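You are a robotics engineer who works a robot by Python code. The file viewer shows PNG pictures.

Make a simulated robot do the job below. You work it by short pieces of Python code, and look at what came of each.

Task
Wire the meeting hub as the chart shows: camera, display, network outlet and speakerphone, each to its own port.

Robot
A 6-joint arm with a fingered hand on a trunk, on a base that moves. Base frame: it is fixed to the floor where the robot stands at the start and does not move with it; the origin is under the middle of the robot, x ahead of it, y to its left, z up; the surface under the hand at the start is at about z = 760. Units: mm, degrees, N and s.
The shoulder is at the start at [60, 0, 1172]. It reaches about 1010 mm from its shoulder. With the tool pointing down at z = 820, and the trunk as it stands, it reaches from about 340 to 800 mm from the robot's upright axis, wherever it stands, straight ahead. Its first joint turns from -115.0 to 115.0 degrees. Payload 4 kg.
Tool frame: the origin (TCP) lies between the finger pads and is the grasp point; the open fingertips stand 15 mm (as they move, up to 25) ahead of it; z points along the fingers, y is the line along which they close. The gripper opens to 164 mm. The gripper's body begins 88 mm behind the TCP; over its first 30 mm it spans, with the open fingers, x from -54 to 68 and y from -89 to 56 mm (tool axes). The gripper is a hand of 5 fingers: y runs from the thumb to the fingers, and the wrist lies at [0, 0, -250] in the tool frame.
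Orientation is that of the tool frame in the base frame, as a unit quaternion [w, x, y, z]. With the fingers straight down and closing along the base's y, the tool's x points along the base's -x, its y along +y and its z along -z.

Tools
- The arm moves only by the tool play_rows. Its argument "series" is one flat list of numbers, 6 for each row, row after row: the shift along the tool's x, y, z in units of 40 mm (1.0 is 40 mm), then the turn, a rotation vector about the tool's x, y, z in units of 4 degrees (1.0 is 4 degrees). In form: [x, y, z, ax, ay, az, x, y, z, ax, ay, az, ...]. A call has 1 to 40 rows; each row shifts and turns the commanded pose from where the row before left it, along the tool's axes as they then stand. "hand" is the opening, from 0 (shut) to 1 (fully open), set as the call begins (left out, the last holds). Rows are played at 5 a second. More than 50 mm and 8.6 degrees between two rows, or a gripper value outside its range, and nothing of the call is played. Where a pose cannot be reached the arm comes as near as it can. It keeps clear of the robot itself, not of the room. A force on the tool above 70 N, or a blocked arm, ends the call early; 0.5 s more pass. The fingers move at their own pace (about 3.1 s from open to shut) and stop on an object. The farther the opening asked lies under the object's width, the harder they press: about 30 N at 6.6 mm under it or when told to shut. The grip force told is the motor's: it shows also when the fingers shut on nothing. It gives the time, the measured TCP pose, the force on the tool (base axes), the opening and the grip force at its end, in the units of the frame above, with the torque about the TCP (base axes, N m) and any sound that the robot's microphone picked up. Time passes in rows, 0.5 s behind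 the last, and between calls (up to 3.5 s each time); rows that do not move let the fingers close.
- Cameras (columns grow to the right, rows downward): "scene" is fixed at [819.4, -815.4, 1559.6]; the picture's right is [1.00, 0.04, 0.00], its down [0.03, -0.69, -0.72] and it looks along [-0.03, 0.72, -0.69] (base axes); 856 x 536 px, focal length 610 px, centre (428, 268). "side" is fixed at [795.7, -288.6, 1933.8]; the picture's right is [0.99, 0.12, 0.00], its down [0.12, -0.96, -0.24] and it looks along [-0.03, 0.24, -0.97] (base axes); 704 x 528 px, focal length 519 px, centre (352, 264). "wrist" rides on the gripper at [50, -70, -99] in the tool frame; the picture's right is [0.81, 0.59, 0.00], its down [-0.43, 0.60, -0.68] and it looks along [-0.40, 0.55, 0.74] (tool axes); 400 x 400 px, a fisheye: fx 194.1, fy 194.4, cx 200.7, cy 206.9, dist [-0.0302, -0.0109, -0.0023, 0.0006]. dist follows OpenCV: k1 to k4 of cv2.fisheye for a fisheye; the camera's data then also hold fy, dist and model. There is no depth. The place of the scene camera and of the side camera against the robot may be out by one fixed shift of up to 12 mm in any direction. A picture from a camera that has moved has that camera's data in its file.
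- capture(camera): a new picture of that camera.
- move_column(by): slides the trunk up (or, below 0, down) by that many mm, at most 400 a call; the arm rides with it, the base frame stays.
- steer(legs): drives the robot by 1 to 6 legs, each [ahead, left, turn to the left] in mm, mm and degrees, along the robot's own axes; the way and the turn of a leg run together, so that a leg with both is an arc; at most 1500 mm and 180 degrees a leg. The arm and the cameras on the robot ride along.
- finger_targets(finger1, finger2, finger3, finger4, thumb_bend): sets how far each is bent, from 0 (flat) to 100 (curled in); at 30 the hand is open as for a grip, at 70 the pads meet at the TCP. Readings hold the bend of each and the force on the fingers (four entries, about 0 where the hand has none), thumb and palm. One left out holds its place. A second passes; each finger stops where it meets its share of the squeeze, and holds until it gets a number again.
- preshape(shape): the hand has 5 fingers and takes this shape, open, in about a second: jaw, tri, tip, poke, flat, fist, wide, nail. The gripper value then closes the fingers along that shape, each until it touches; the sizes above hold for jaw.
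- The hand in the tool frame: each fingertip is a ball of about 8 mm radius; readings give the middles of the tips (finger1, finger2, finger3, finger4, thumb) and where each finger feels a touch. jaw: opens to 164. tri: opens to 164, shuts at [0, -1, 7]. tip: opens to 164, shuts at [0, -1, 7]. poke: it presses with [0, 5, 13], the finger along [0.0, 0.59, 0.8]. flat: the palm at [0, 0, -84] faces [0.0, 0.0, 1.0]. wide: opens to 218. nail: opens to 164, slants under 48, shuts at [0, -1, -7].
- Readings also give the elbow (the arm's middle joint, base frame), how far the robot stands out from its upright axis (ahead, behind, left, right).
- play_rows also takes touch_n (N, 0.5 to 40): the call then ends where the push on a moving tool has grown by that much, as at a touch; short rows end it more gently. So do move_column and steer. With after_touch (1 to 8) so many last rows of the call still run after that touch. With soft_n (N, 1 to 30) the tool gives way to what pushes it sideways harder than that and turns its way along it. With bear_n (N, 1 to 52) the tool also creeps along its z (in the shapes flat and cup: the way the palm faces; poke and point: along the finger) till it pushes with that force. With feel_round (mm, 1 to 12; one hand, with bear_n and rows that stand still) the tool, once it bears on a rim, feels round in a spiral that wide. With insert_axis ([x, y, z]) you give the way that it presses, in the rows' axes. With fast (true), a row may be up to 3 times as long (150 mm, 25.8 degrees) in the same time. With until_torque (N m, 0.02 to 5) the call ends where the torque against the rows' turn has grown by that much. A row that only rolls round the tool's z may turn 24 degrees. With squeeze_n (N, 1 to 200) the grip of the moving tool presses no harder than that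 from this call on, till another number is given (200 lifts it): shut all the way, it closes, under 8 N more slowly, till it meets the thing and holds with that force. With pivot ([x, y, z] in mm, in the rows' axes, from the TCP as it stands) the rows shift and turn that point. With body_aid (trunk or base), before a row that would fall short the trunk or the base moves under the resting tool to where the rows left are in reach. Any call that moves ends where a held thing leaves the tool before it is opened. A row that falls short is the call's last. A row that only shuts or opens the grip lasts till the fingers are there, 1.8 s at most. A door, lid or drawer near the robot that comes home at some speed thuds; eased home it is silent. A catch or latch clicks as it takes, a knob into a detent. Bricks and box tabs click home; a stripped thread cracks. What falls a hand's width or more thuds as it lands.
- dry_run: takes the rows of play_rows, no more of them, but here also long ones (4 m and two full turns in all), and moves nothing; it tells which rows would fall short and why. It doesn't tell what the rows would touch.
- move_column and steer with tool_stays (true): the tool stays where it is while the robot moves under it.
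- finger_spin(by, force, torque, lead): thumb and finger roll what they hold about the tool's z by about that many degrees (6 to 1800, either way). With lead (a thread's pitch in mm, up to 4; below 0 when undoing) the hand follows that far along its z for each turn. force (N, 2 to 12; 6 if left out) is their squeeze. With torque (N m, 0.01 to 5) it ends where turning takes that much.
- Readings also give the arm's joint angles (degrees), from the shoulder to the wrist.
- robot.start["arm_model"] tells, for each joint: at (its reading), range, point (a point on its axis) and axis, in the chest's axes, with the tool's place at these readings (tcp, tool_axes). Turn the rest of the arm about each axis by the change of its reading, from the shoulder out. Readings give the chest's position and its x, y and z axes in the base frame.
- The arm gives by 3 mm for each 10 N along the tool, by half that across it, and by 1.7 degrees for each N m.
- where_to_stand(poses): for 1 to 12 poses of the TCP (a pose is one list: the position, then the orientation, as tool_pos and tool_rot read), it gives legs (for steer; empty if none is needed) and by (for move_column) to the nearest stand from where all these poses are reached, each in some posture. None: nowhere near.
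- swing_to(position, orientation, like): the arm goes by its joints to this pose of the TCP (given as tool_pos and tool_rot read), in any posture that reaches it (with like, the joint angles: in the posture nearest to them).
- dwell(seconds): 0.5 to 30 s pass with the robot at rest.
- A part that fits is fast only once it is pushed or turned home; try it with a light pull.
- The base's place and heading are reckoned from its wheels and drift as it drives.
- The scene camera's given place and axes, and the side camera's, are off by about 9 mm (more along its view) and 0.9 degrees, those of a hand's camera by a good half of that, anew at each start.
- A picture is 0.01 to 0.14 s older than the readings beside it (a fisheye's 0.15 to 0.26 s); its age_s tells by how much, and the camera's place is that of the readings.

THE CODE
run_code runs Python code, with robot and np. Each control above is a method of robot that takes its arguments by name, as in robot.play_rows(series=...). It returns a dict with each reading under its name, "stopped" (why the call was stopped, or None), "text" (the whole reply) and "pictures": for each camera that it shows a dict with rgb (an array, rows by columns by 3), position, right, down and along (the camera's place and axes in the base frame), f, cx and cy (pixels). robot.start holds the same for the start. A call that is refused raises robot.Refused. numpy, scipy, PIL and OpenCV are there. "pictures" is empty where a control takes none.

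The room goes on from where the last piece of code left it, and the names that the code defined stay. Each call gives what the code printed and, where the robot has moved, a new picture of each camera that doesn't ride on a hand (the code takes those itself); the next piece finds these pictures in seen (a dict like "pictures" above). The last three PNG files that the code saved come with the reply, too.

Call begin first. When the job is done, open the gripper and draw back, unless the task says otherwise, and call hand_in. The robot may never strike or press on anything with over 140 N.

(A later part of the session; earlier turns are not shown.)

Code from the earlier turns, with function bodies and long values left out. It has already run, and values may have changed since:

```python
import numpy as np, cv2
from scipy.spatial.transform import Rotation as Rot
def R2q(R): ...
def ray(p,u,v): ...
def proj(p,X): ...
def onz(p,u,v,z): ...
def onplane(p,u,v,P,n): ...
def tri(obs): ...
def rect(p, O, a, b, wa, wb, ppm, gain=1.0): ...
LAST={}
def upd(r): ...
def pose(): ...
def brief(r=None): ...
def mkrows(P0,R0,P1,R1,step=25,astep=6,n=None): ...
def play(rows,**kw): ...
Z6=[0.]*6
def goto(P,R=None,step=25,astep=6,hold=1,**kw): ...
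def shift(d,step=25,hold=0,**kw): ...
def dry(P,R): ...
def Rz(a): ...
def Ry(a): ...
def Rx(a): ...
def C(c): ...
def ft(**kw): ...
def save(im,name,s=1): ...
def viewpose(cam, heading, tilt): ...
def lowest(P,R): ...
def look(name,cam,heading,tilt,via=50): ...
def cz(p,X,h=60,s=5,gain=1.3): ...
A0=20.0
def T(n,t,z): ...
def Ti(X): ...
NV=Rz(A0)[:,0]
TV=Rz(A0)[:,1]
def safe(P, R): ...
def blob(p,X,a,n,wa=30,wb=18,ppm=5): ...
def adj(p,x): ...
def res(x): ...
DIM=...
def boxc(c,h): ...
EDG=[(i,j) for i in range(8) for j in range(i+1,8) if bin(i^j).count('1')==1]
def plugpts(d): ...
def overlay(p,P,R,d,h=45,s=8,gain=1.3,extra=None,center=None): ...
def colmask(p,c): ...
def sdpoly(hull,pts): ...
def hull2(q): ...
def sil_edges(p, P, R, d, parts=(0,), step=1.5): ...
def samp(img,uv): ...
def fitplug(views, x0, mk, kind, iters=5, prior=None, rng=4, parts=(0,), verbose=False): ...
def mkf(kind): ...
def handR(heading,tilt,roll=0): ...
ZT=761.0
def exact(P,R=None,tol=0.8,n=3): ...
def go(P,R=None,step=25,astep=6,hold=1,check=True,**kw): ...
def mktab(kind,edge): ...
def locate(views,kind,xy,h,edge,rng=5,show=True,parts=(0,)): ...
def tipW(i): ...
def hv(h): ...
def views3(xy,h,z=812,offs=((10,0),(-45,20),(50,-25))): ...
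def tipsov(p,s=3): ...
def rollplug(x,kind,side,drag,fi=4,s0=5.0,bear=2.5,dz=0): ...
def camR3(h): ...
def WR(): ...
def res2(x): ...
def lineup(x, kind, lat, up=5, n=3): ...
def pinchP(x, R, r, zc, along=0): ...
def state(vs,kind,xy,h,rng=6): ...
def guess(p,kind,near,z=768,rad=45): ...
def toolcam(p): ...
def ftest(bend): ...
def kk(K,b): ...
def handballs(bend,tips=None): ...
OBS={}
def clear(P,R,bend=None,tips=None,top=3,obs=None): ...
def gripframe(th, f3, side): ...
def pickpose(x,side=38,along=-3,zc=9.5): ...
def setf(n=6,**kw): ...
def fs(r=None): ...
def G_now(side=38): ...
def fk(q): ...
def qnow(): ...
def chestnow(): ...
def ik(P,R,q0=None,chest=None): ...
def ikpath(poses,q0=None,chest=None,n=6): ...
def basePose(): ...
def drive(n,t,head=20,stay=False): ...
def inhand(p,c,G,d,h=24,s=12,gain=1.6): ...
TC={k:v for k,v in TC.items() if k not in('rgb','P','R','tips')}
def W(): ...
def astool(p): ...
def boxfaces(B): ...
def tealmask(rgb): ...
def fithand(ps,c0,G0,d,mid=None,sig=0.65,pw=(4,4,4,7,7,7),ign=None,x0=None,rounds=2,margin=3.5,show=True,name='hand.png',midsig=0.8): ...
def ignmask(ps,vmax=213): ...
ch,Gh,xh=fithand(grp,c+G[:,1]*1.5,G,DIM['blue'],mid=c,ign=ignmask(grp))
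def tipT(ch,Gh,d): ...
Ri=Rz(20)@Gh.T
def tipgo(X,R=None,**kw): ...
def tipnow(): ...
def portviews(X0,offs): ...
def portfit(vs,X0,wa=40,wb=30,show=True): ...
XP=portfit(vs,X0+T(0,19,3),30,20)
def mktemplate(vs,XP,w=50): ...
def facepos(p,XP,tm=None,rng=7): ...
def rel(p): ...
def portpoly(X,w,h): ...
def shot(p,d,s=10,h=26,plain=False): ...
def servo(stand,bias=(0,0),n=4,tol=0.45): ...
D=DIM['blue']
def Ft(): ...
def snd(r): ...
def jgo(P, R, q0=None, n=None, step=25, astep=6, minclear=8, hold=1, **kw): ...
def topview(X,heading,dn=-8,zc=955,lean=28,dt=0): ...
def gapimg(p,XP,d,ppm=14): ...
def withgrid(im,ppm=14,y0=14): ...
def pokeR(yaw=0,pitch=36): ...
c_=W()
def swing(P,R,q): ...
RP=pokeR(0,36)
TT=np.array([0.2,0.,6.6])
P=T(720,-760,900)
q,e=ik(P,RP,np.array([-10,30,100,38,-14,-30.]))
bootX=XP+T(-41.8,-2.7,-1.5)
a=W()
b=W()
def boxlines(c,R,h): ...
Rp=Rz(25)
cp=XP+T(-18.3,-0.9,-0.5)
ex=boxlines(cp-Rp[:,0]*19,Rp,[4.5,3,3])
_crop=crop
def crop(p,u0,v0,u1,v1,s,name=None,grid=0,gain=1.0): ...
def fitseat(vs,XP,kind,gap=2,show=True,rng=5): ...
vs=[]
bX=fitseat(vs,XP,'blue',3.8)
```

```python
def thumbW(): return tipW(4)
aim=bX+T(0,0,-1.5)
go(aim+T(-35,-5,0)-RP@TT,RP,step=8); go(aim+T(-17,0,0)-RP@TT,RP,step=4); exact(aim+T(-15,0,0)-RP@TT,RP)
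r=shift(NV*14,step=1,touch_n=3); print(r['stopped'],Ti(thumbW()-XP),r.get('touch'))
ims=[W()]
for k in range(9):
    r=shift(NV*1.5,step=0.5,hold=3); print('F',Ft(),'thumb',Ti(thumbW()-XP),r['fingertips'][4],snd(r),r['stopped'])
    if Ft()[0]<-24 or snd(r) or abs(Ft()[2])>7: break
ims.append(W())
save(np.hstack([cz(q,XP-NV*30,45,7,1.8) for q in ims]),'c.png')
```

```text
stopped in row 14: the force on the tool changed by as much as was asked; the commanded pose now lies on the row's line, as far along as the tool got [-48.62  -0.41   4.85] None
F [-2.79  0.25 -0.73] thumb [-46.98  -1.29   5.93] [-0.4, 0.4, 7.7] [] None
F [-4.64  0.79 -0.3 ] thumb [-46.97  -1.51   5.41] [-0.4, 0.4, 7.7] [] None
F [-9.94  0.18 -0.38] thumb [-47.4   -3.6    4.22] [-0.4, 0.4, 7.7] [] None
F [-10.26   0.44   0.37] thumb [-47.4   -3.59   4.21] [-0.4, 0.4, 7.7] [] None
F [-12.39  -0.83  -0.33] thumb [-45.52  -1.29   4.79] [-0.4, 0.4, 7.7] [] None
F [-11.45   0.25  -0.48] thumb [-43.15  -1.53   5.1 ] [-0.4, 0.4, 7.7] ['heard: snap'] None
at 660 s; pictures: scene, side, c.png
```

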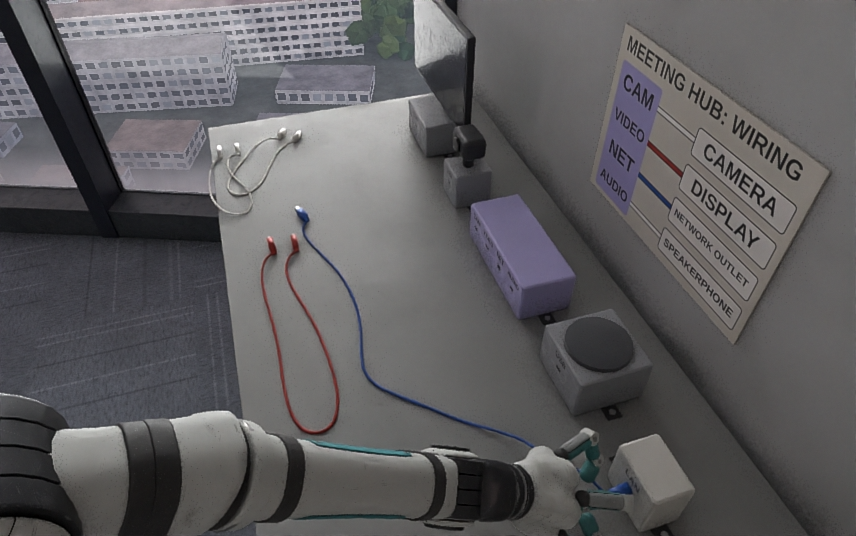

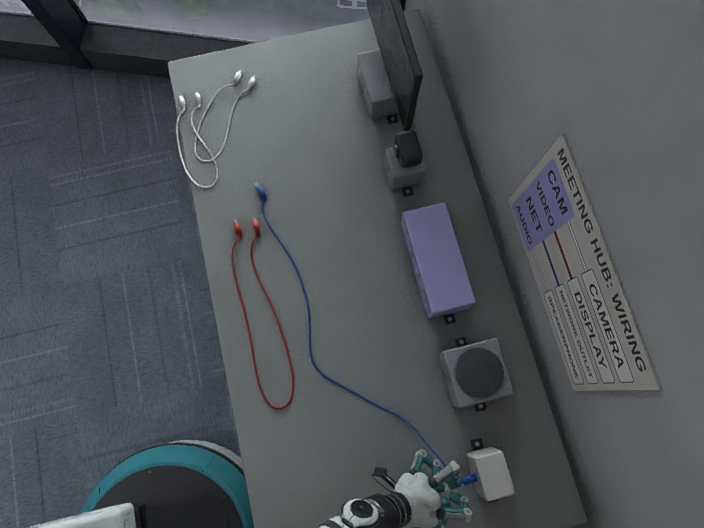

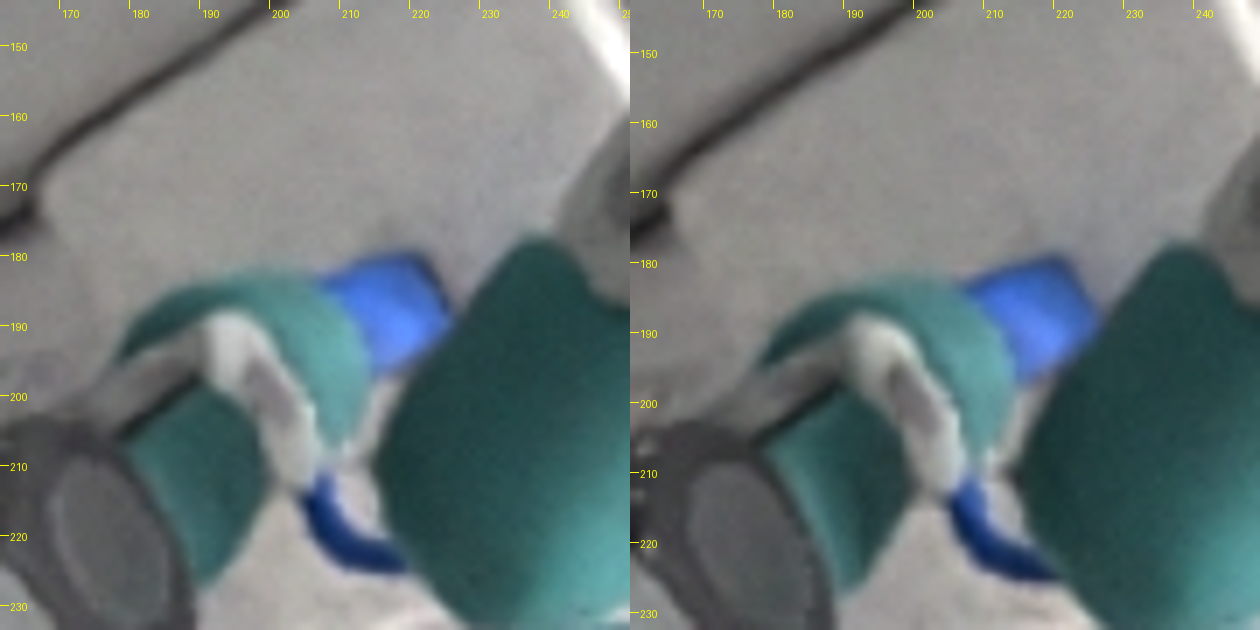

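```python
for k in range(3):
    r=shift(NV*1.2,step=0.5,hold=3); print('F',Ft(),'thumb',Ti(thumbW()-XP),snd(r),r['stopped'])
    if Ft()[0]<-17: break
r=shift(T(-25,-6,-2),step=3,hold=1); brief(); print(snd(r))
vs=[]
for o in ((-30,0,22),(-25,-12,32)):
    go(bootX+T(*o)-RP@TT,RP,step=8,hold=4); vs.append(W())
bX=fitseat(vs,XP,'blue',1); print(Ti(bX-XP))
go(T(700,-760,900),RP)
```

```text
F [-11.37   0.38  -0.28] thumb [-43.15  -1.53   5.  ] [] None
F [-13.31   2.03  -0.83] thumb [-43.78  -2.09   5.87] [] None
F [-14.71   0.69  -0.38] thumb [-42.64   0.16   6.68] [] None
t 665.9 pos [1001.9, -436.7, 811.7] F [-0.6, -0.5, -0.6] T [-0.01, 0.0, 0.01] w 0.0 gf 0.2 ff [0.0, 0.0, 0.1, 0.1, 0.0, 0.0] stop None []
[]
n 58 med abs 0.26 rms 0.33
gap,t,z,yaw,pitch [-5.56 -2.39  1.7   0.95  2.54]
[-32.4   -2.93   3.14]
at 670 s; pictures: scene, side, fit.png
```

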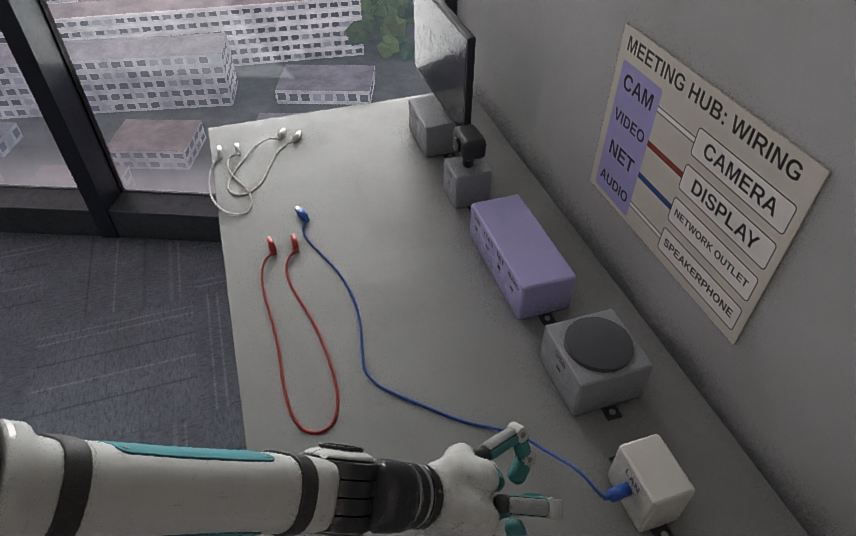

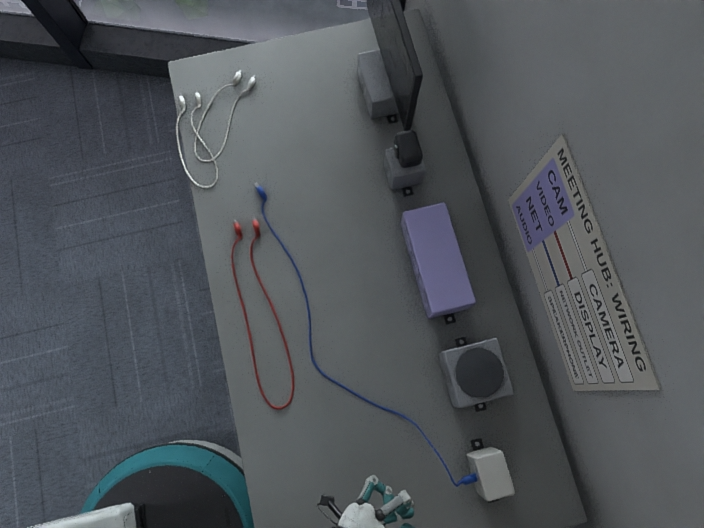

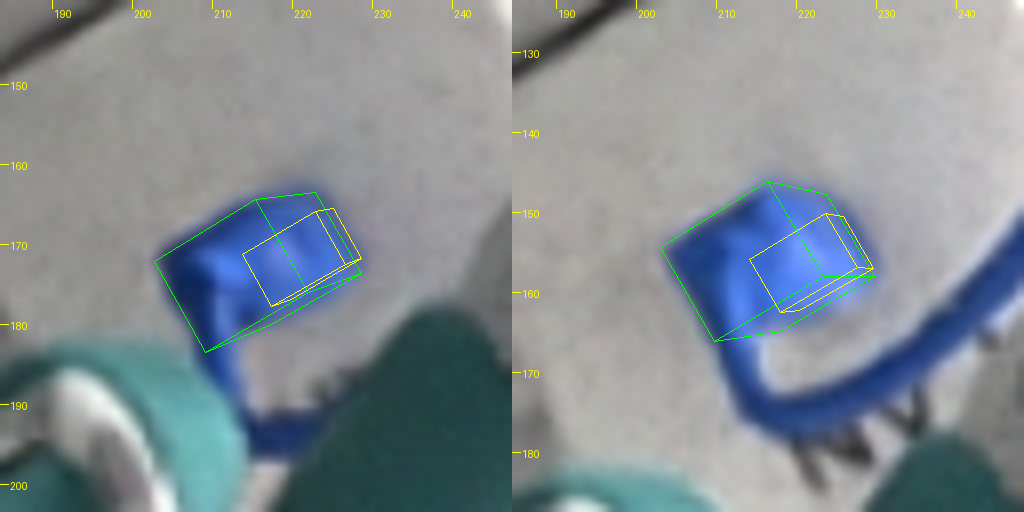

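```python
Rl=Rot.from_rotvec(-np.radians(25)*TV).as_matrix()@camR3(110)
P=T(720,-720,960); q,e=ik(P,Rl,np.array([-10,30,90,0,40,-110.])); print(q)
go(T(690,-760,960)); swing(P,Rl,q)
upd(robot.preshape(shape='jaw')); play([Z6]*3,hand=1.0); setf(finger1=0,finger2=0,finger3=0,finger4=0,thumb_bend=0)
b=topview(XP,110,dt=-50); a=topview(XP,110,dt=-20)
save(np.hstack([withgrid(gapimg(q,XP,D)) for q in (a,b)]),'c.png')
```

```text
[ -12.87   23.03   86.01   -7.35   46.78 -109.45]
swing None [ -13.    22.8   86.    -7.3   47.1 -109.7] [-1.13  0.02  0.  ]
[('spk', 'f3tip', 20.6), ('lan', 'f1tip', 26.8)]
[('spk', 'f3tip', 20.6), ('lan', 'f1tip', 21.8)]
at 685 s; pictures: scene, side, c.png
```

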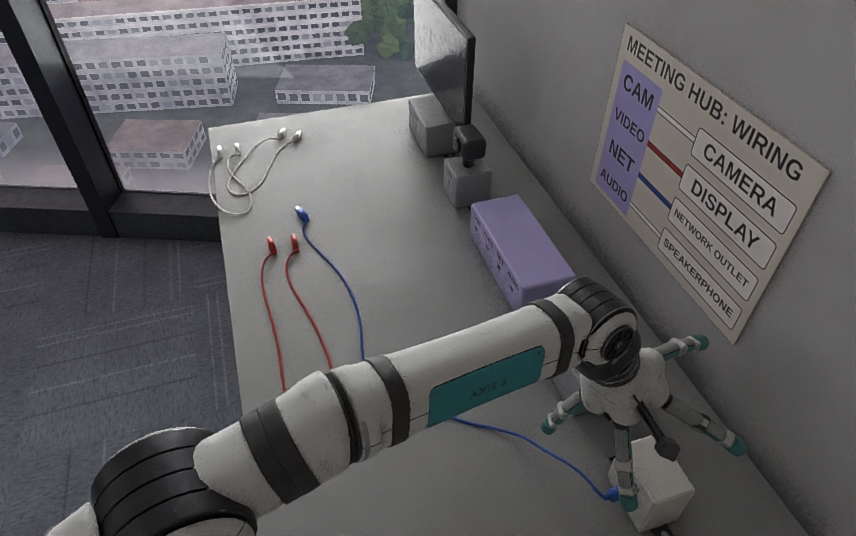

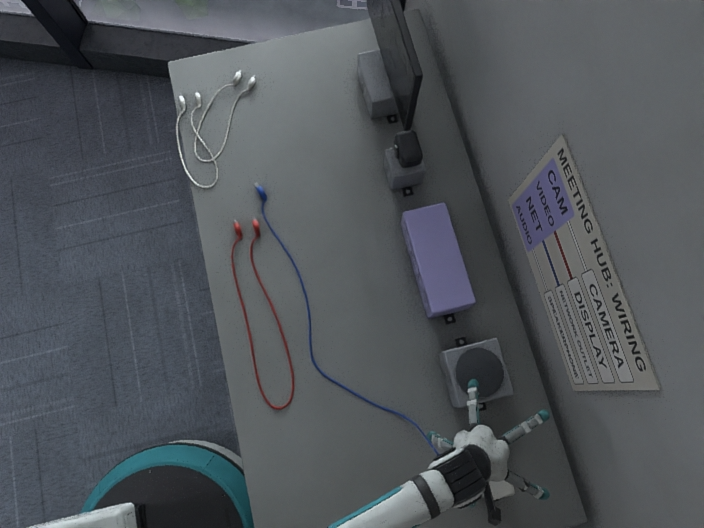

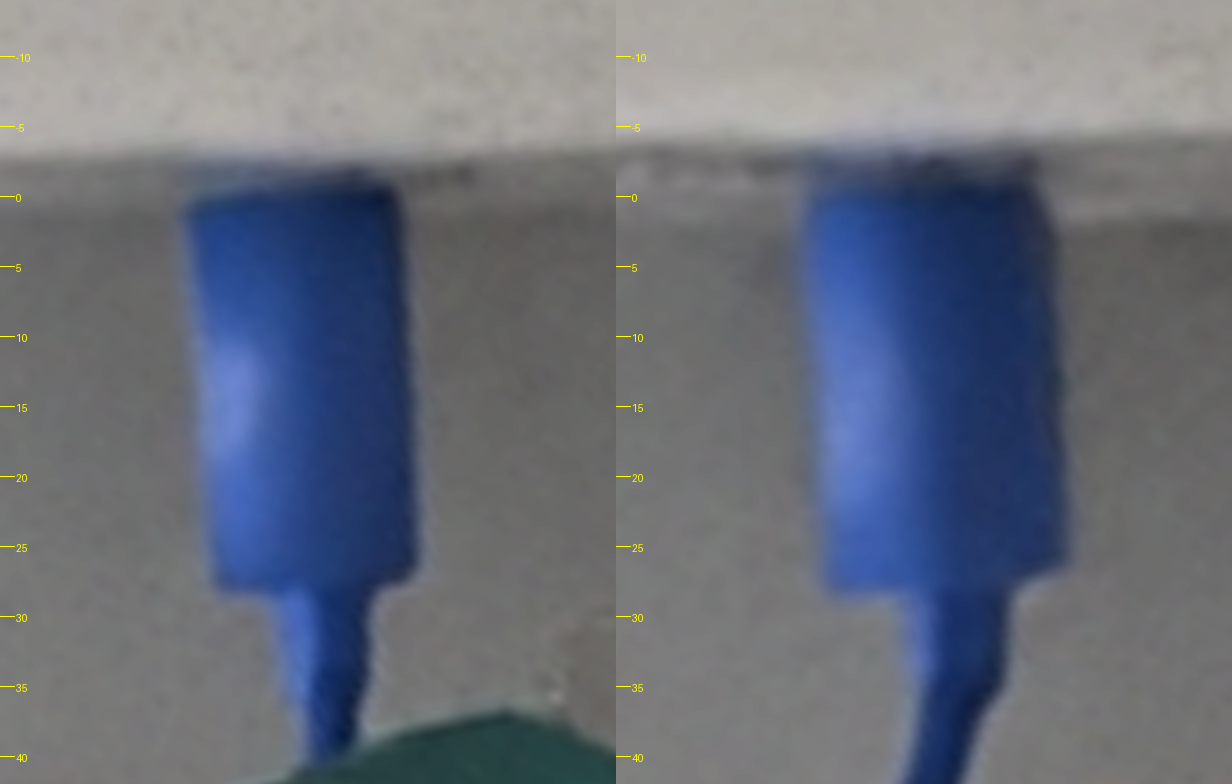

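```python
shift(T(-80,0,50),step=15)
jgo(T(620,-800,960),Rot.from_rotvec(-np.radians(10)*TV).as_matrix()@camR3(40))
drive(0,-170,20)
OBS.pop('card'); OBS['cam']=(845,935,-110,-25,761,925); OBS['disp']=(845,935,50,215,761,845); OBS['mon']=(870,930,-30,330,850,1100)
def lookj(cam,heading,tilt,q0=None):
    P,R=viewpose(cam,heading,tilt); P=np.array(cam)-R@TC['position']; jgo(P,R,q0,hold=4); return W()
d1=lookj(T(620,-130,900),20,25); d2=lookj(T(640,0,900),20,25); d3=lookj(T(600,130,930),20,20); d4=lookj(T(680,-230,930),60,20)
save(np.clip(np.vstack([np.hstack([np.rot90(q['rgb'],2) for q in pr]) for pr in((d1,d2),(d3,d4))])*1.4,0,255).astype(np.uint8),'w.png',2)
```

```text
base [   3.43 -195.25] 19.7 None
Traceback (most recent call last):
  File "code77", line 8, in <module>
    d1=lookj(T(620,-130,900),20,25); d2=lookj(T(640,0,900),20,25); d3=lookj(T(600,130,930),20,20); d4=lookj(T(680,-230,930),60,20)
                                        ~~~~~^^^^^^^^^^^^^^^^^^^^
  File "code77", line 7, in lookj
    P,R=viewpose(cam,heading,tilt); P=np.array(cam)-R@TC['position']; jgo(P,R,q0,hold=4); return W()
                                                                      ~~~^^^^^^^^^^^^^^^
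  File "code67", line 14, in jgo
    cl=min((clear(p,r,top=1)[0] for p,r in ws[1:]),key=lambda c:c[2]); assert cl[2]>minclear,cl
                                                                              ^^^^^^^^^^^^^^
AssertionError: ('cam', 'f3tip', -17.7)
at 699 s; pictures: scene, side
```

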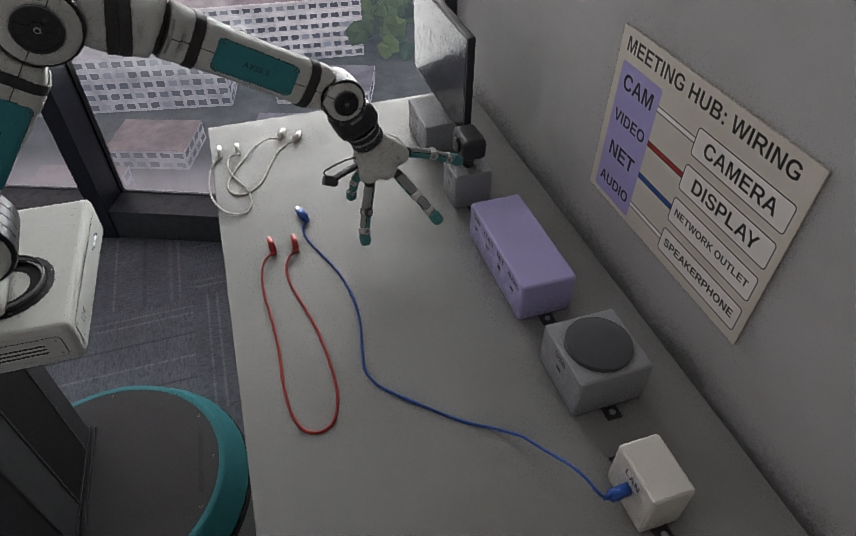

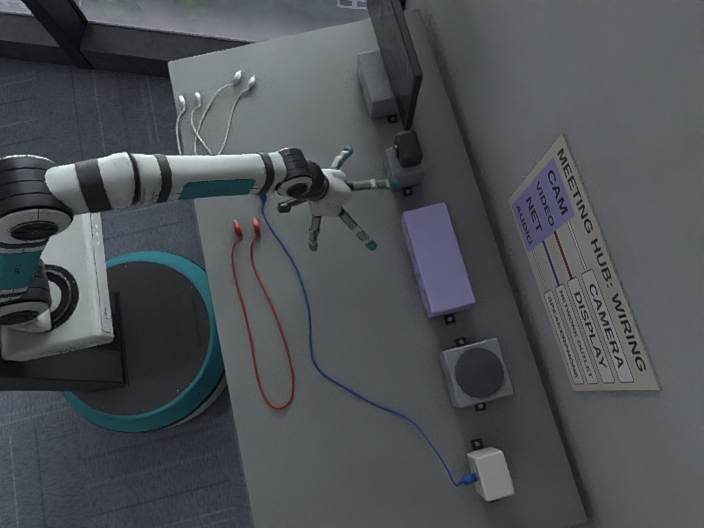

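```python
shift(T(-50,0,0)); d2=lookj(T(580,0,900),20,25); d3=lookj(T(580,130,930),20,20); d4=lookj(T(620,-280,930),60,20)
save(np.clip(np.vstack([np.hstack([np.rot90(q['rgb'],2) for q in pr]) for pr in((d1,d2),(d3,d4))])*1.4,0,255).astype(np.uint8),'w.png',2)
save(np.vstack([rect(q,T(853,0,850),-TV,[0,0,-1],560,200,2.5,1.7) for q in (d1,d2,d3)]),'c.png')
```

```text
at 713 s; pictures: scene, side, w.png, c.png
```

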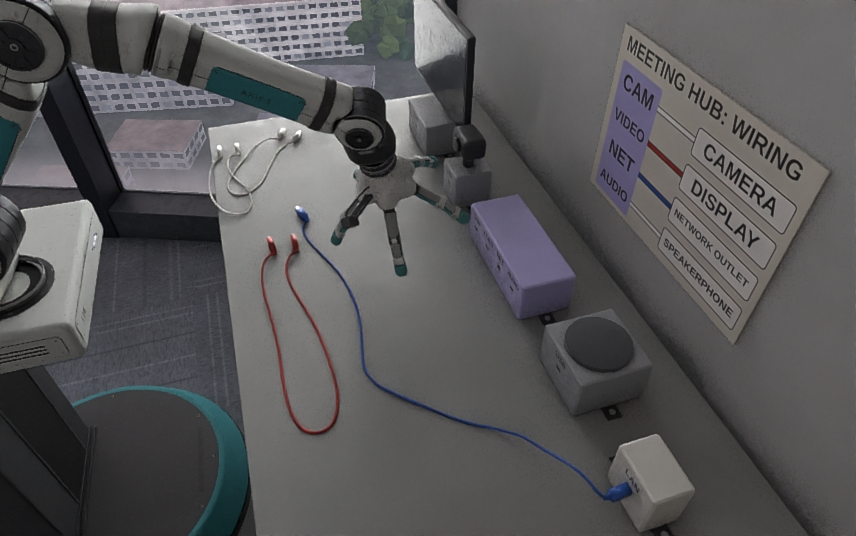

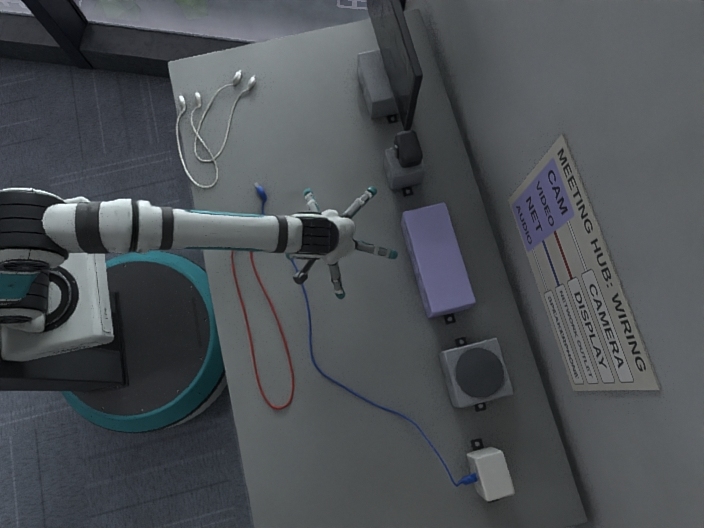

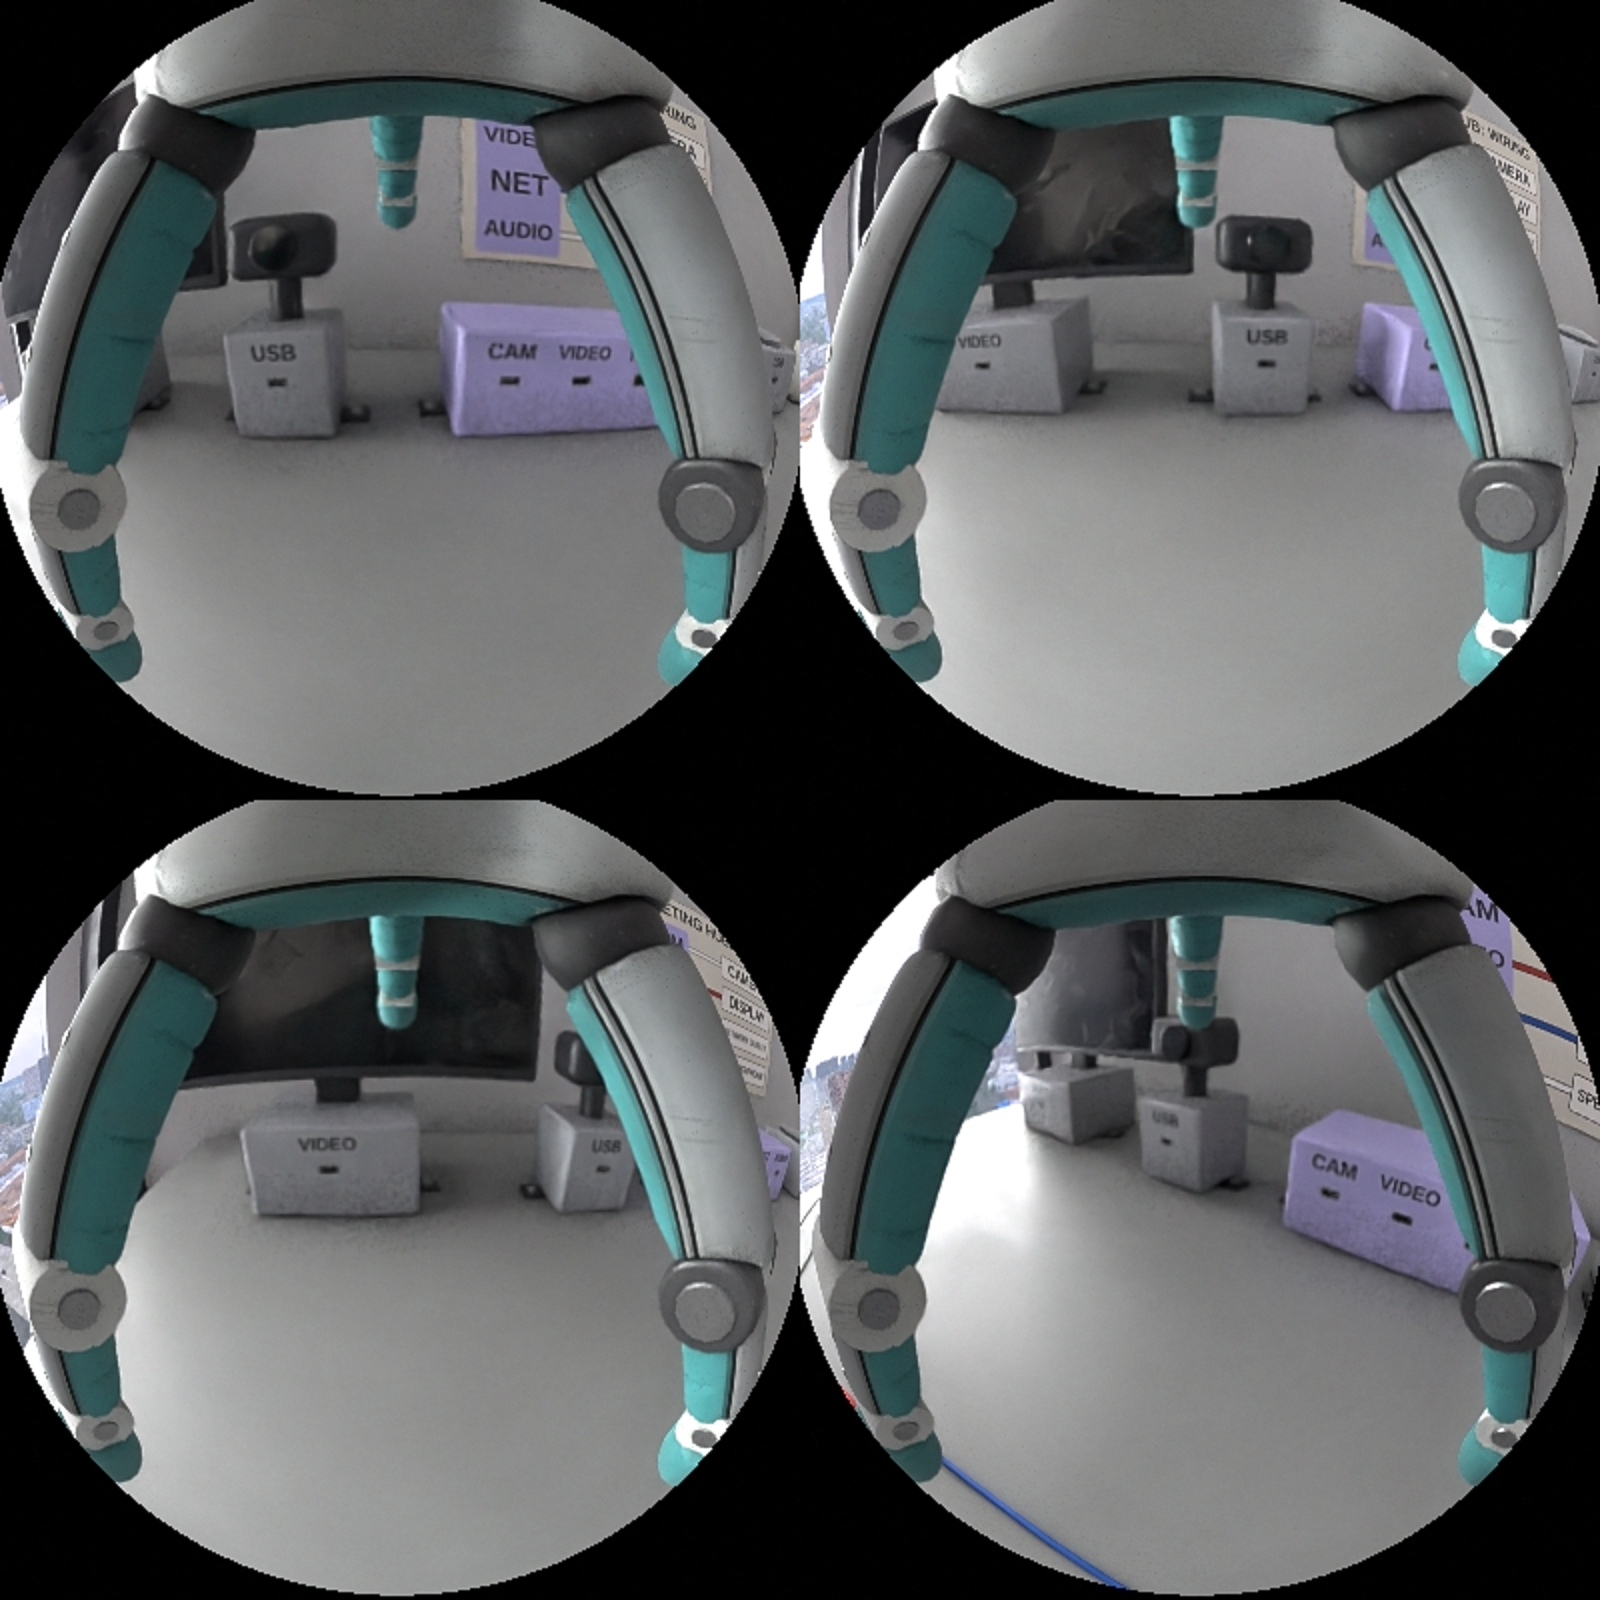

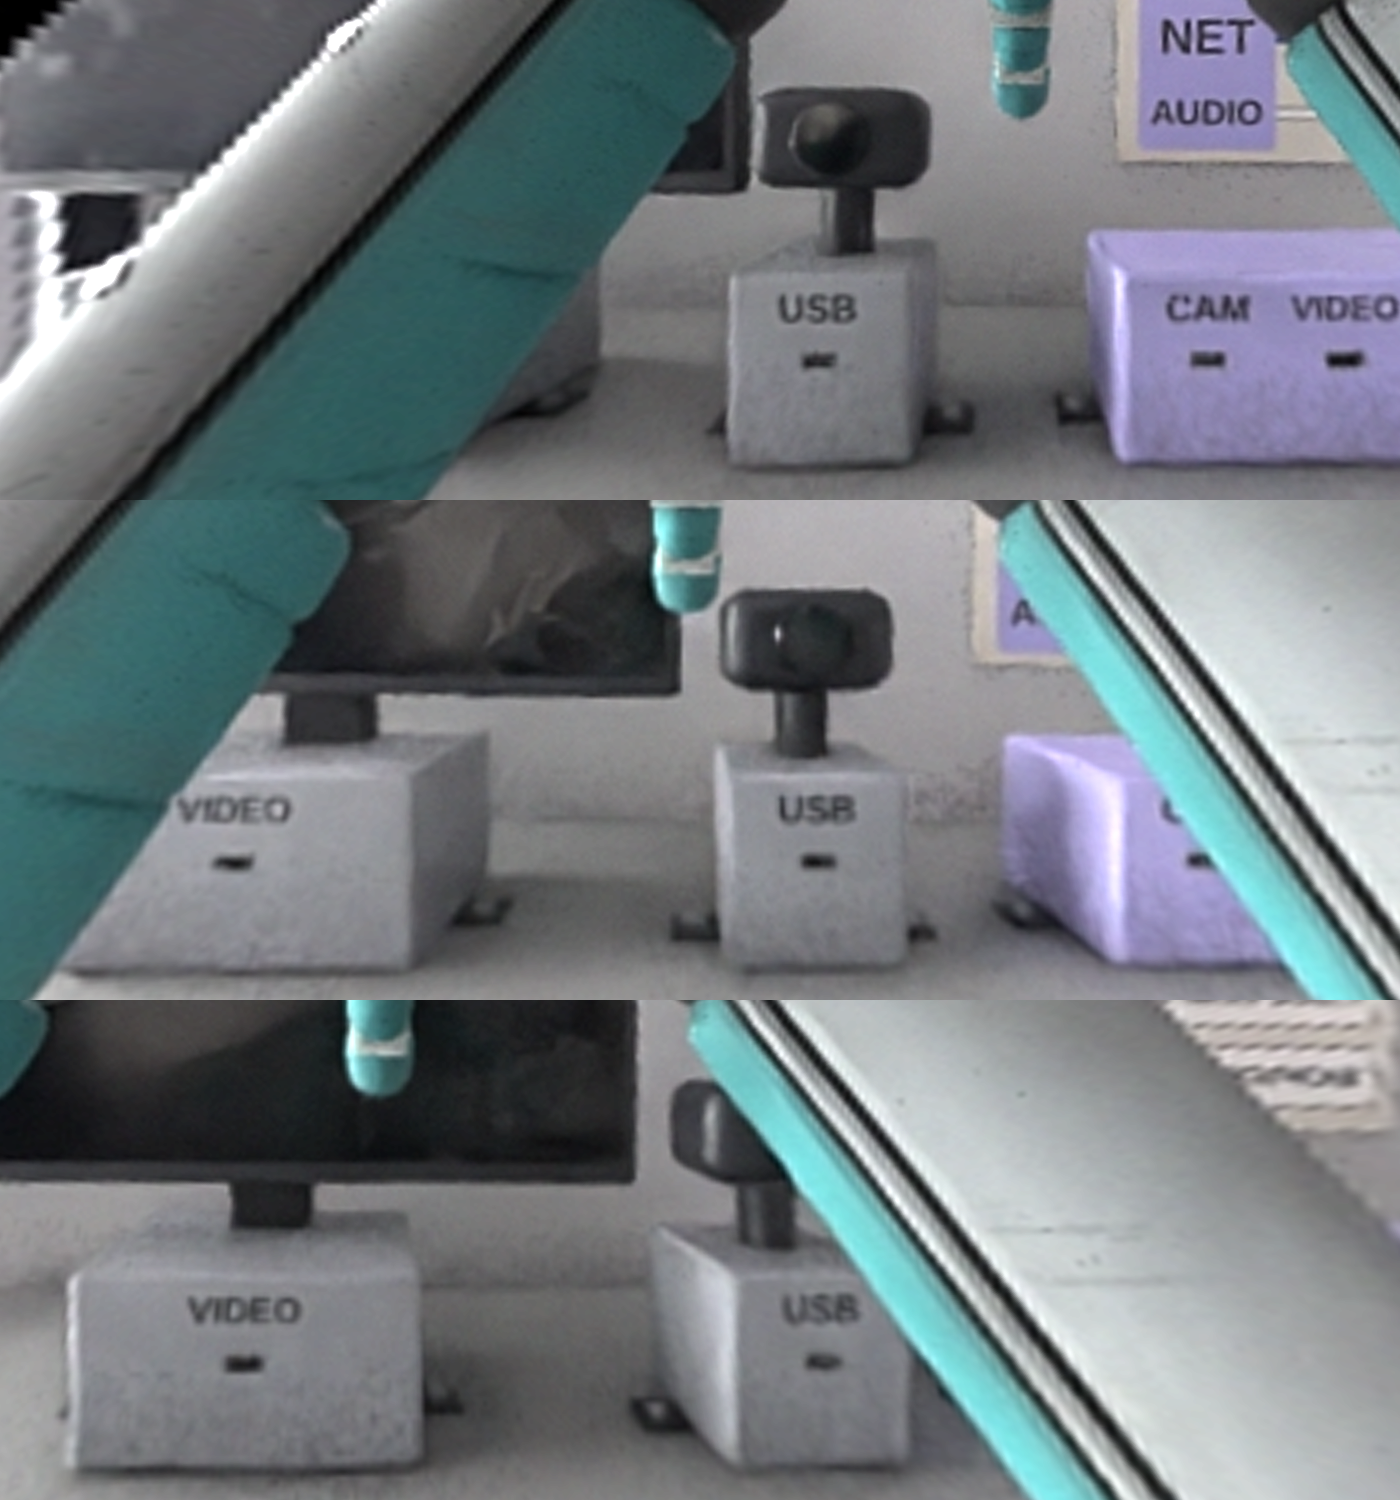

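```python
def rp(q,x,y): return proj(q,T(853,280-x/2.5,950-y/2.5))
def tri2(l): X,e=tri([(q,*rp(q,x,y)) for q,x,y in l]); return Ti(X).round(1),np.abs(e).max()
print('camport',tri2([(d1,818,360),(d2,818,361),(d3,824,362)]))
print('CAM',tri2([(d1,1208,359),(d2,1203,360)]))
print('dispport',tri2([(d2,233,362),(d3,244,363)]))
print('mon BR',tri2([(d1,740,191),(d2,680,194),(d3,632,182)]))
print('head TL',tri2([(d1,760,92),(d2,723,92),(d3,675,84)]))
print('lens',tri2([(d1,828,143),(d2,818,143)]))
print('head TR',tri2([(d1,922,92),(d2,890,92)]))
print('stem',tri2([(d1,846,220),(d2,802,220),(d3,765,215)]))
Pi=T(853,0,805)-Ri@(ch+Gh[:,0]*14)
for b1 in (0,20,30,40,50):
    bend=[b1,90,63,100,74]
    print(b1,[ (nm,(Ti(Pi+Ri@c_)-[853,0,805]).round(0).tolist()) for c_,r_,nm in handballs(bend)[:12][3::4]])
```

```text
camport (array([850.8, -47.5, 806.5]), np.float64(0.5))
CAM (array([ 857.8, -204.8,  804.4]), np.float64(0.04))
dispport (array([844.2, 180.7, 808.5]), np.float64(0.21))
mon BR (array([903.7,   8.6, 867.5]), np.float64(0.32))
head TL (array([891.1,  -8.3, 914.9]), np.float64(1.66))
lens (array([860.8, -48.6, 892.6]), np.float64(0.02))
head TR (array([881. , -84.1, 914.7]), np.float64(0.08))
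stem (array([890.4, -47. , 855.9]), np.float64(0.62))
0 [('f1prox', [-14.0, -72.0, 88.0]), ('f1mid', [10.0, -62.0, 102.0]), ('f1tip', [34.0, -47.0, 111.0])]
20 [('f1prox', [-14.0, -68.0, 84.0]), ('f1mid', [11.0, -53.0, 93.0]), ('f1tip', [34.0, -34.0, 95.0])]
30 [('f1prox', [-13.0, -65.0, 81.0]), ('f1mid', [12.0, -47.0, 86.0]), ('f1tip', [33.0, -25.0, 83.0])]
40 [('f1prox', [-14.0, -62.0, 77.0]), ('f1mid', [7.0, -42.0, 74.0]), ('f1tip', [23.0, -20.0, 67.0])]
50 [('f1prox', [-14.0, -59.0, 73.0]), ('f1mid', [1.0, -36.0, 63.0]), ('f1tip', [12.0, -15.0, 50.0])]
at 713 s; pictures: none, as the robot has not moved
```

```python
LMK={'CAM':(853,-219),'VIDEO':(853,-275),'NET':(853,-331),'AUDIO':(853,-387),'cam':(853,-61.6),'disp':(853,167),'spk':(853,-566),'lan':(853,-767)}
OFF=np.zeros(3)
def LM(k): return T(*(np.array([*LMK[k],804.7])+OFF))
def TA(n,t,z): return T(*(np.array([n,t,z],float)+OFF))
def setframe(meas,fityaw=True):
    global A0,OFF,NV,TV
    a=np.array([LMK[k] for k in meas],float); b=np.array([v[:2] for v in meas.values()])
    if fityaw and len(a)>1:
        da=a-a.mean(0); db=b-b.mean(0); A0=float(np.degrees(np.arctan2((da[:,0]*db[:,1]-da[:,1]*db[:,0]).sum(),(da*db).sum())))
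    bb=b@Rz(A0)[:2,:2]; OFF=np.r_[(bb-a).mean(0),0]; NV=Rz(A0)[:,0]; TV=Rz(A0)[:,1]
    print('A0 %.2f'%A0,'OFF',OFF[:2],'res',(bb-a-OFF[:2]).round(1).tolist())
OBS.clear()
OBS.update(hub=(853,955,-421,-184,761,841),cam=(853,930,-99,-24,761,841),camhead=(874,912,-101,-22,872,917),lens=(862,880,-79,-44,875,910),stem=(882,904,-72,-51,840,875),
 disp=(853,945,95,239,761,841),mon=(898,920,-8,342,865,1100),spk=(853,980,-630,-502,761,850),lan=(853,915,-808,-726,761,841),lanplug=(810,853,-777,-757,795,815),wall=(1040,1200,-1300,600,700,2000),card=(800,1050,-1300,-1010,761,1100))
def clear(P,R,bend=None,tips=None,top=3,obs=None):
    if bend is None: bend=LAST['bend']; tips=LAST['fingertips']
    hb=handballs(bend,tips); X=(np.array([b[0] for b in hb])@R.T+P)@Rz(A0)-OFF; rr=np.array([b[1] for b in hb]); res={}
    ds={'table':X[:,2]-ZT-rr}
    for k,b in (OBS if obs is None else obs).items():
        q=np.maximum(np.array(b[0::2])-X,X-np.array(b[1::2])); ds[k]=np.linalg.norm(np.maximum(q,0),axis=1)+np.minimum(q.max(1),0)-rr
    for k,d in ds.items():
        for b,dd in zip(hb,d):
            if dd<res.get((k,b[2]),1e9): res[(k,b[2])]=dd
    return [(k[0],k[1],round(float(d),1)) for k,d in sorted(res.items(),key=lambda kv:kv[1])[:top]]
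m={'cam':T(850.8,-47.5,0),'CAM':T(857.8,-204.8,0),'disp':T(844.2,180.7,0)}
setframe(m)
def drive(n,t,stay=False):
    B,hd=basePose(); d=Rz(hd).T@(TA(n,t,0)-B); kw=dict(tool_stays=True) if stay else {}
    legs=[[float(d[0]),float(d[1]),0]]
    if abs(A0-hd)>1.5: legs.append([0,0,float(A0-hd)])
    r=upd(robot.steer(legs=legs,**kw)); B,hd=basePose(); print('base',(Ti(B)-OFF)[:2],hd,r['stopped']); return r
print((Ti(basePose()[0])-OFF))
jgo(TA(600,60,900),camR3(130))
w1=lookj(TA(480,30,915),112,0); w2=lookj(TA(470,150,915),112,0)
save(np.hstack([rect(q,TA(480,130,764),-TV,-NV,360,260,2.2,1.5) for q in (w1,w2)]),'c.png')
save(np.hstack([cz(w1,TA(470,100,764),80,5),cz(w1,TA(490,20,764),80,5)]),'c2.png')
```

```text
A0 21.99 OFF [ -3.41 -15.6 ] res [[-1.0, 0.1], [0.6, 0.1], [0.4, -0.2]]
[   0.04 -179.65    0.  ]
at 724 s; pictures: scene, side, c.png, c2.png
```

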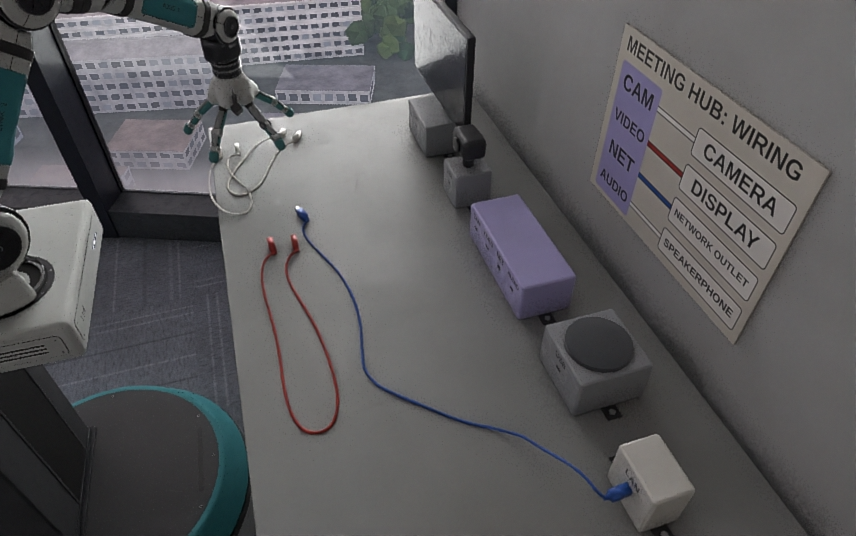

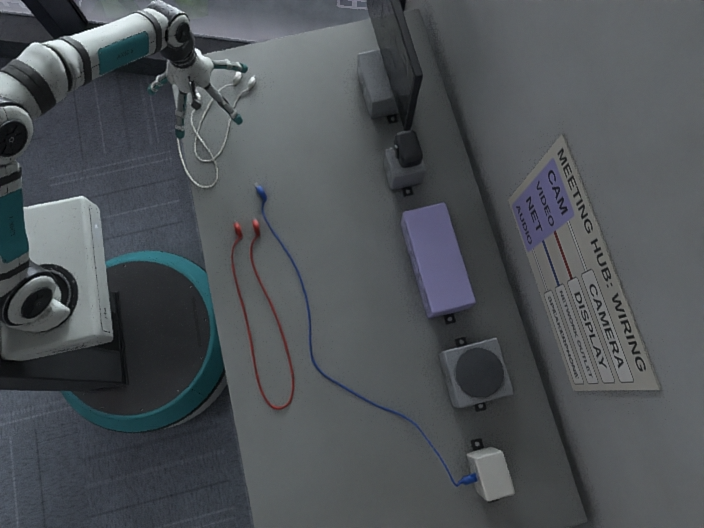

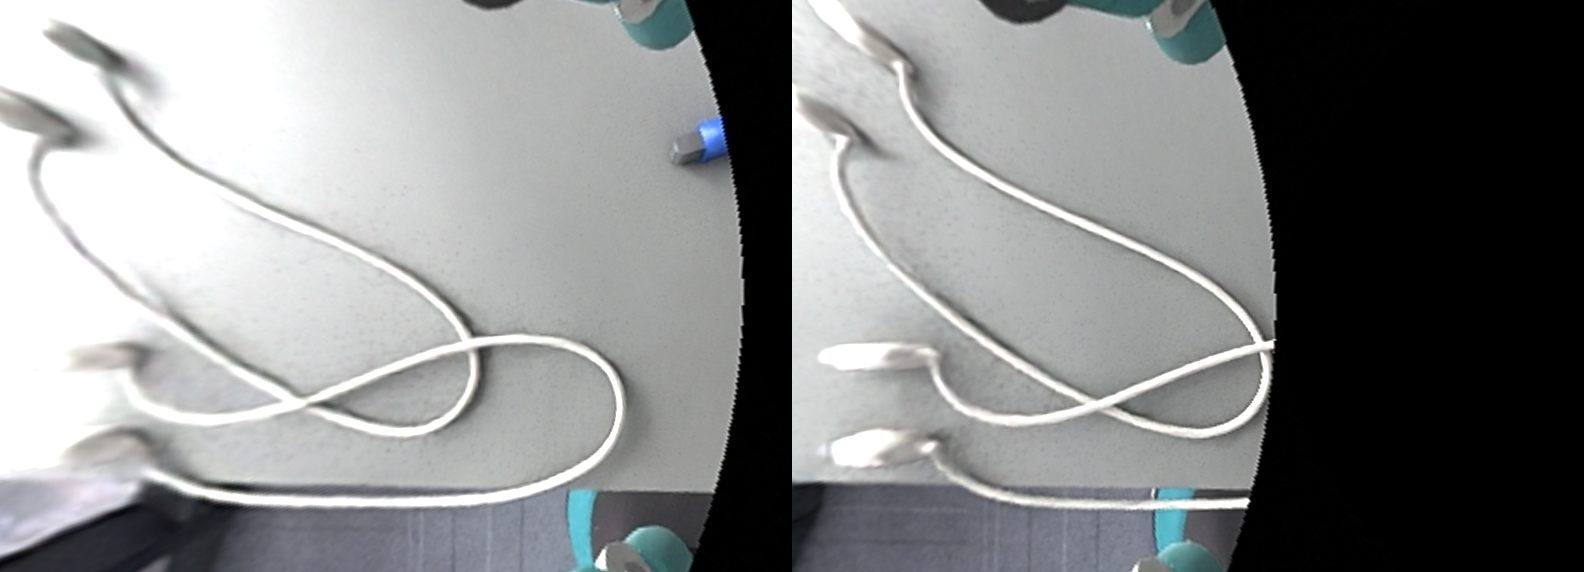

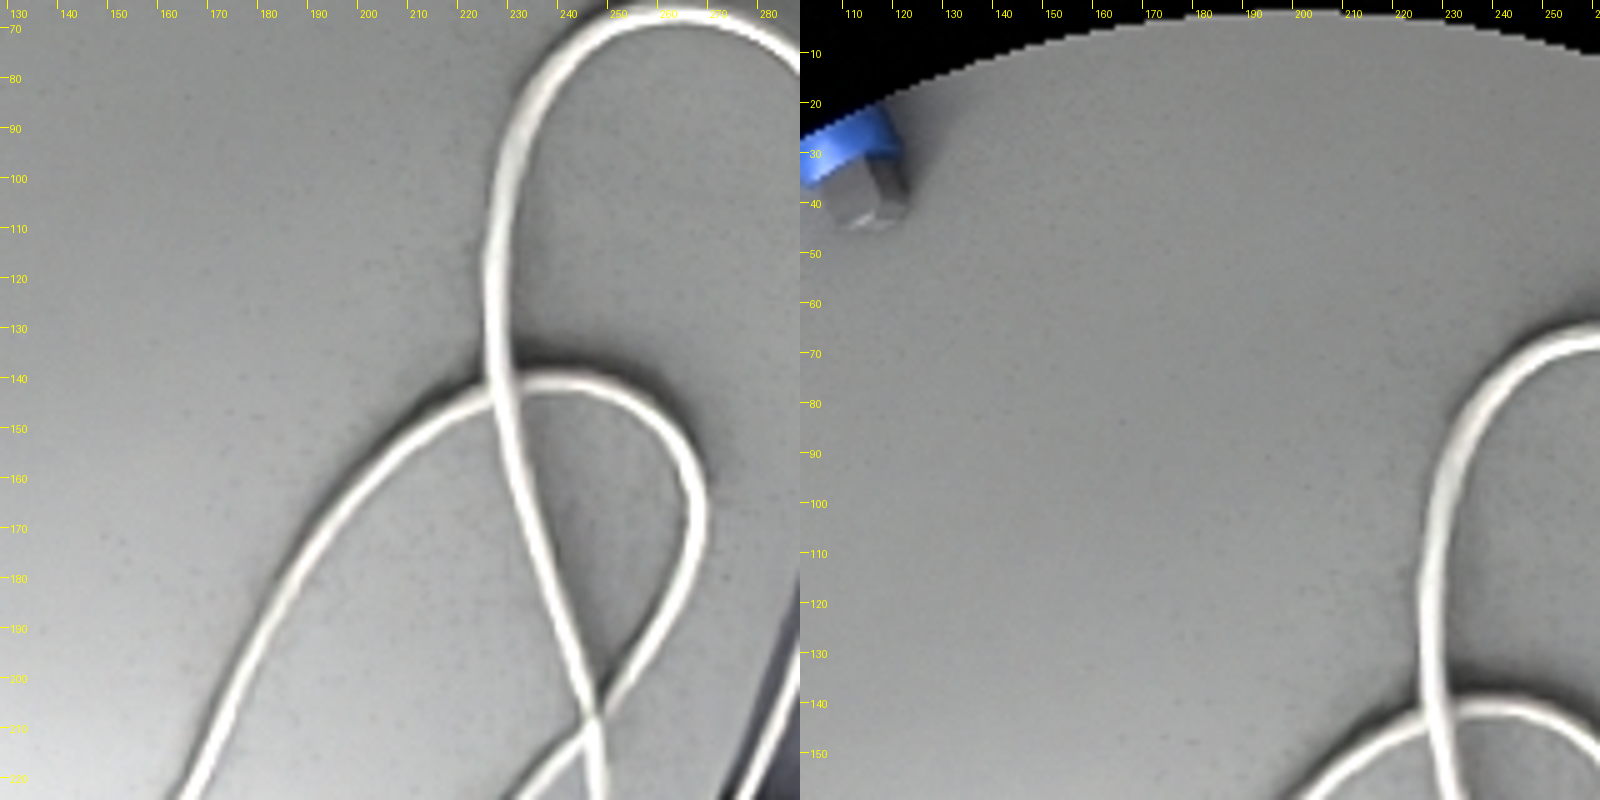

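```python
g1=TA(407,262,770); g2=TA(449,272,770)
ws=[]
for hd,dist in ((112,40),(70,70),(22,80),(22,20),(-25,70)):
    ws.append(lookj((g1+g2)/2*[1,1,0]-hv(hd)*dist+[0,0,898],hd,0))
X=[]
save(np.vstack([np.hstack([cz(q,(g1+g2)/2,58,4,1.3) for q in ws[i:i+3]+[ws[0]]*(i==3)]) for i in (0,3)]),'c.png')
```

```text
at 741 s; pictures: scene, side, c.png
```

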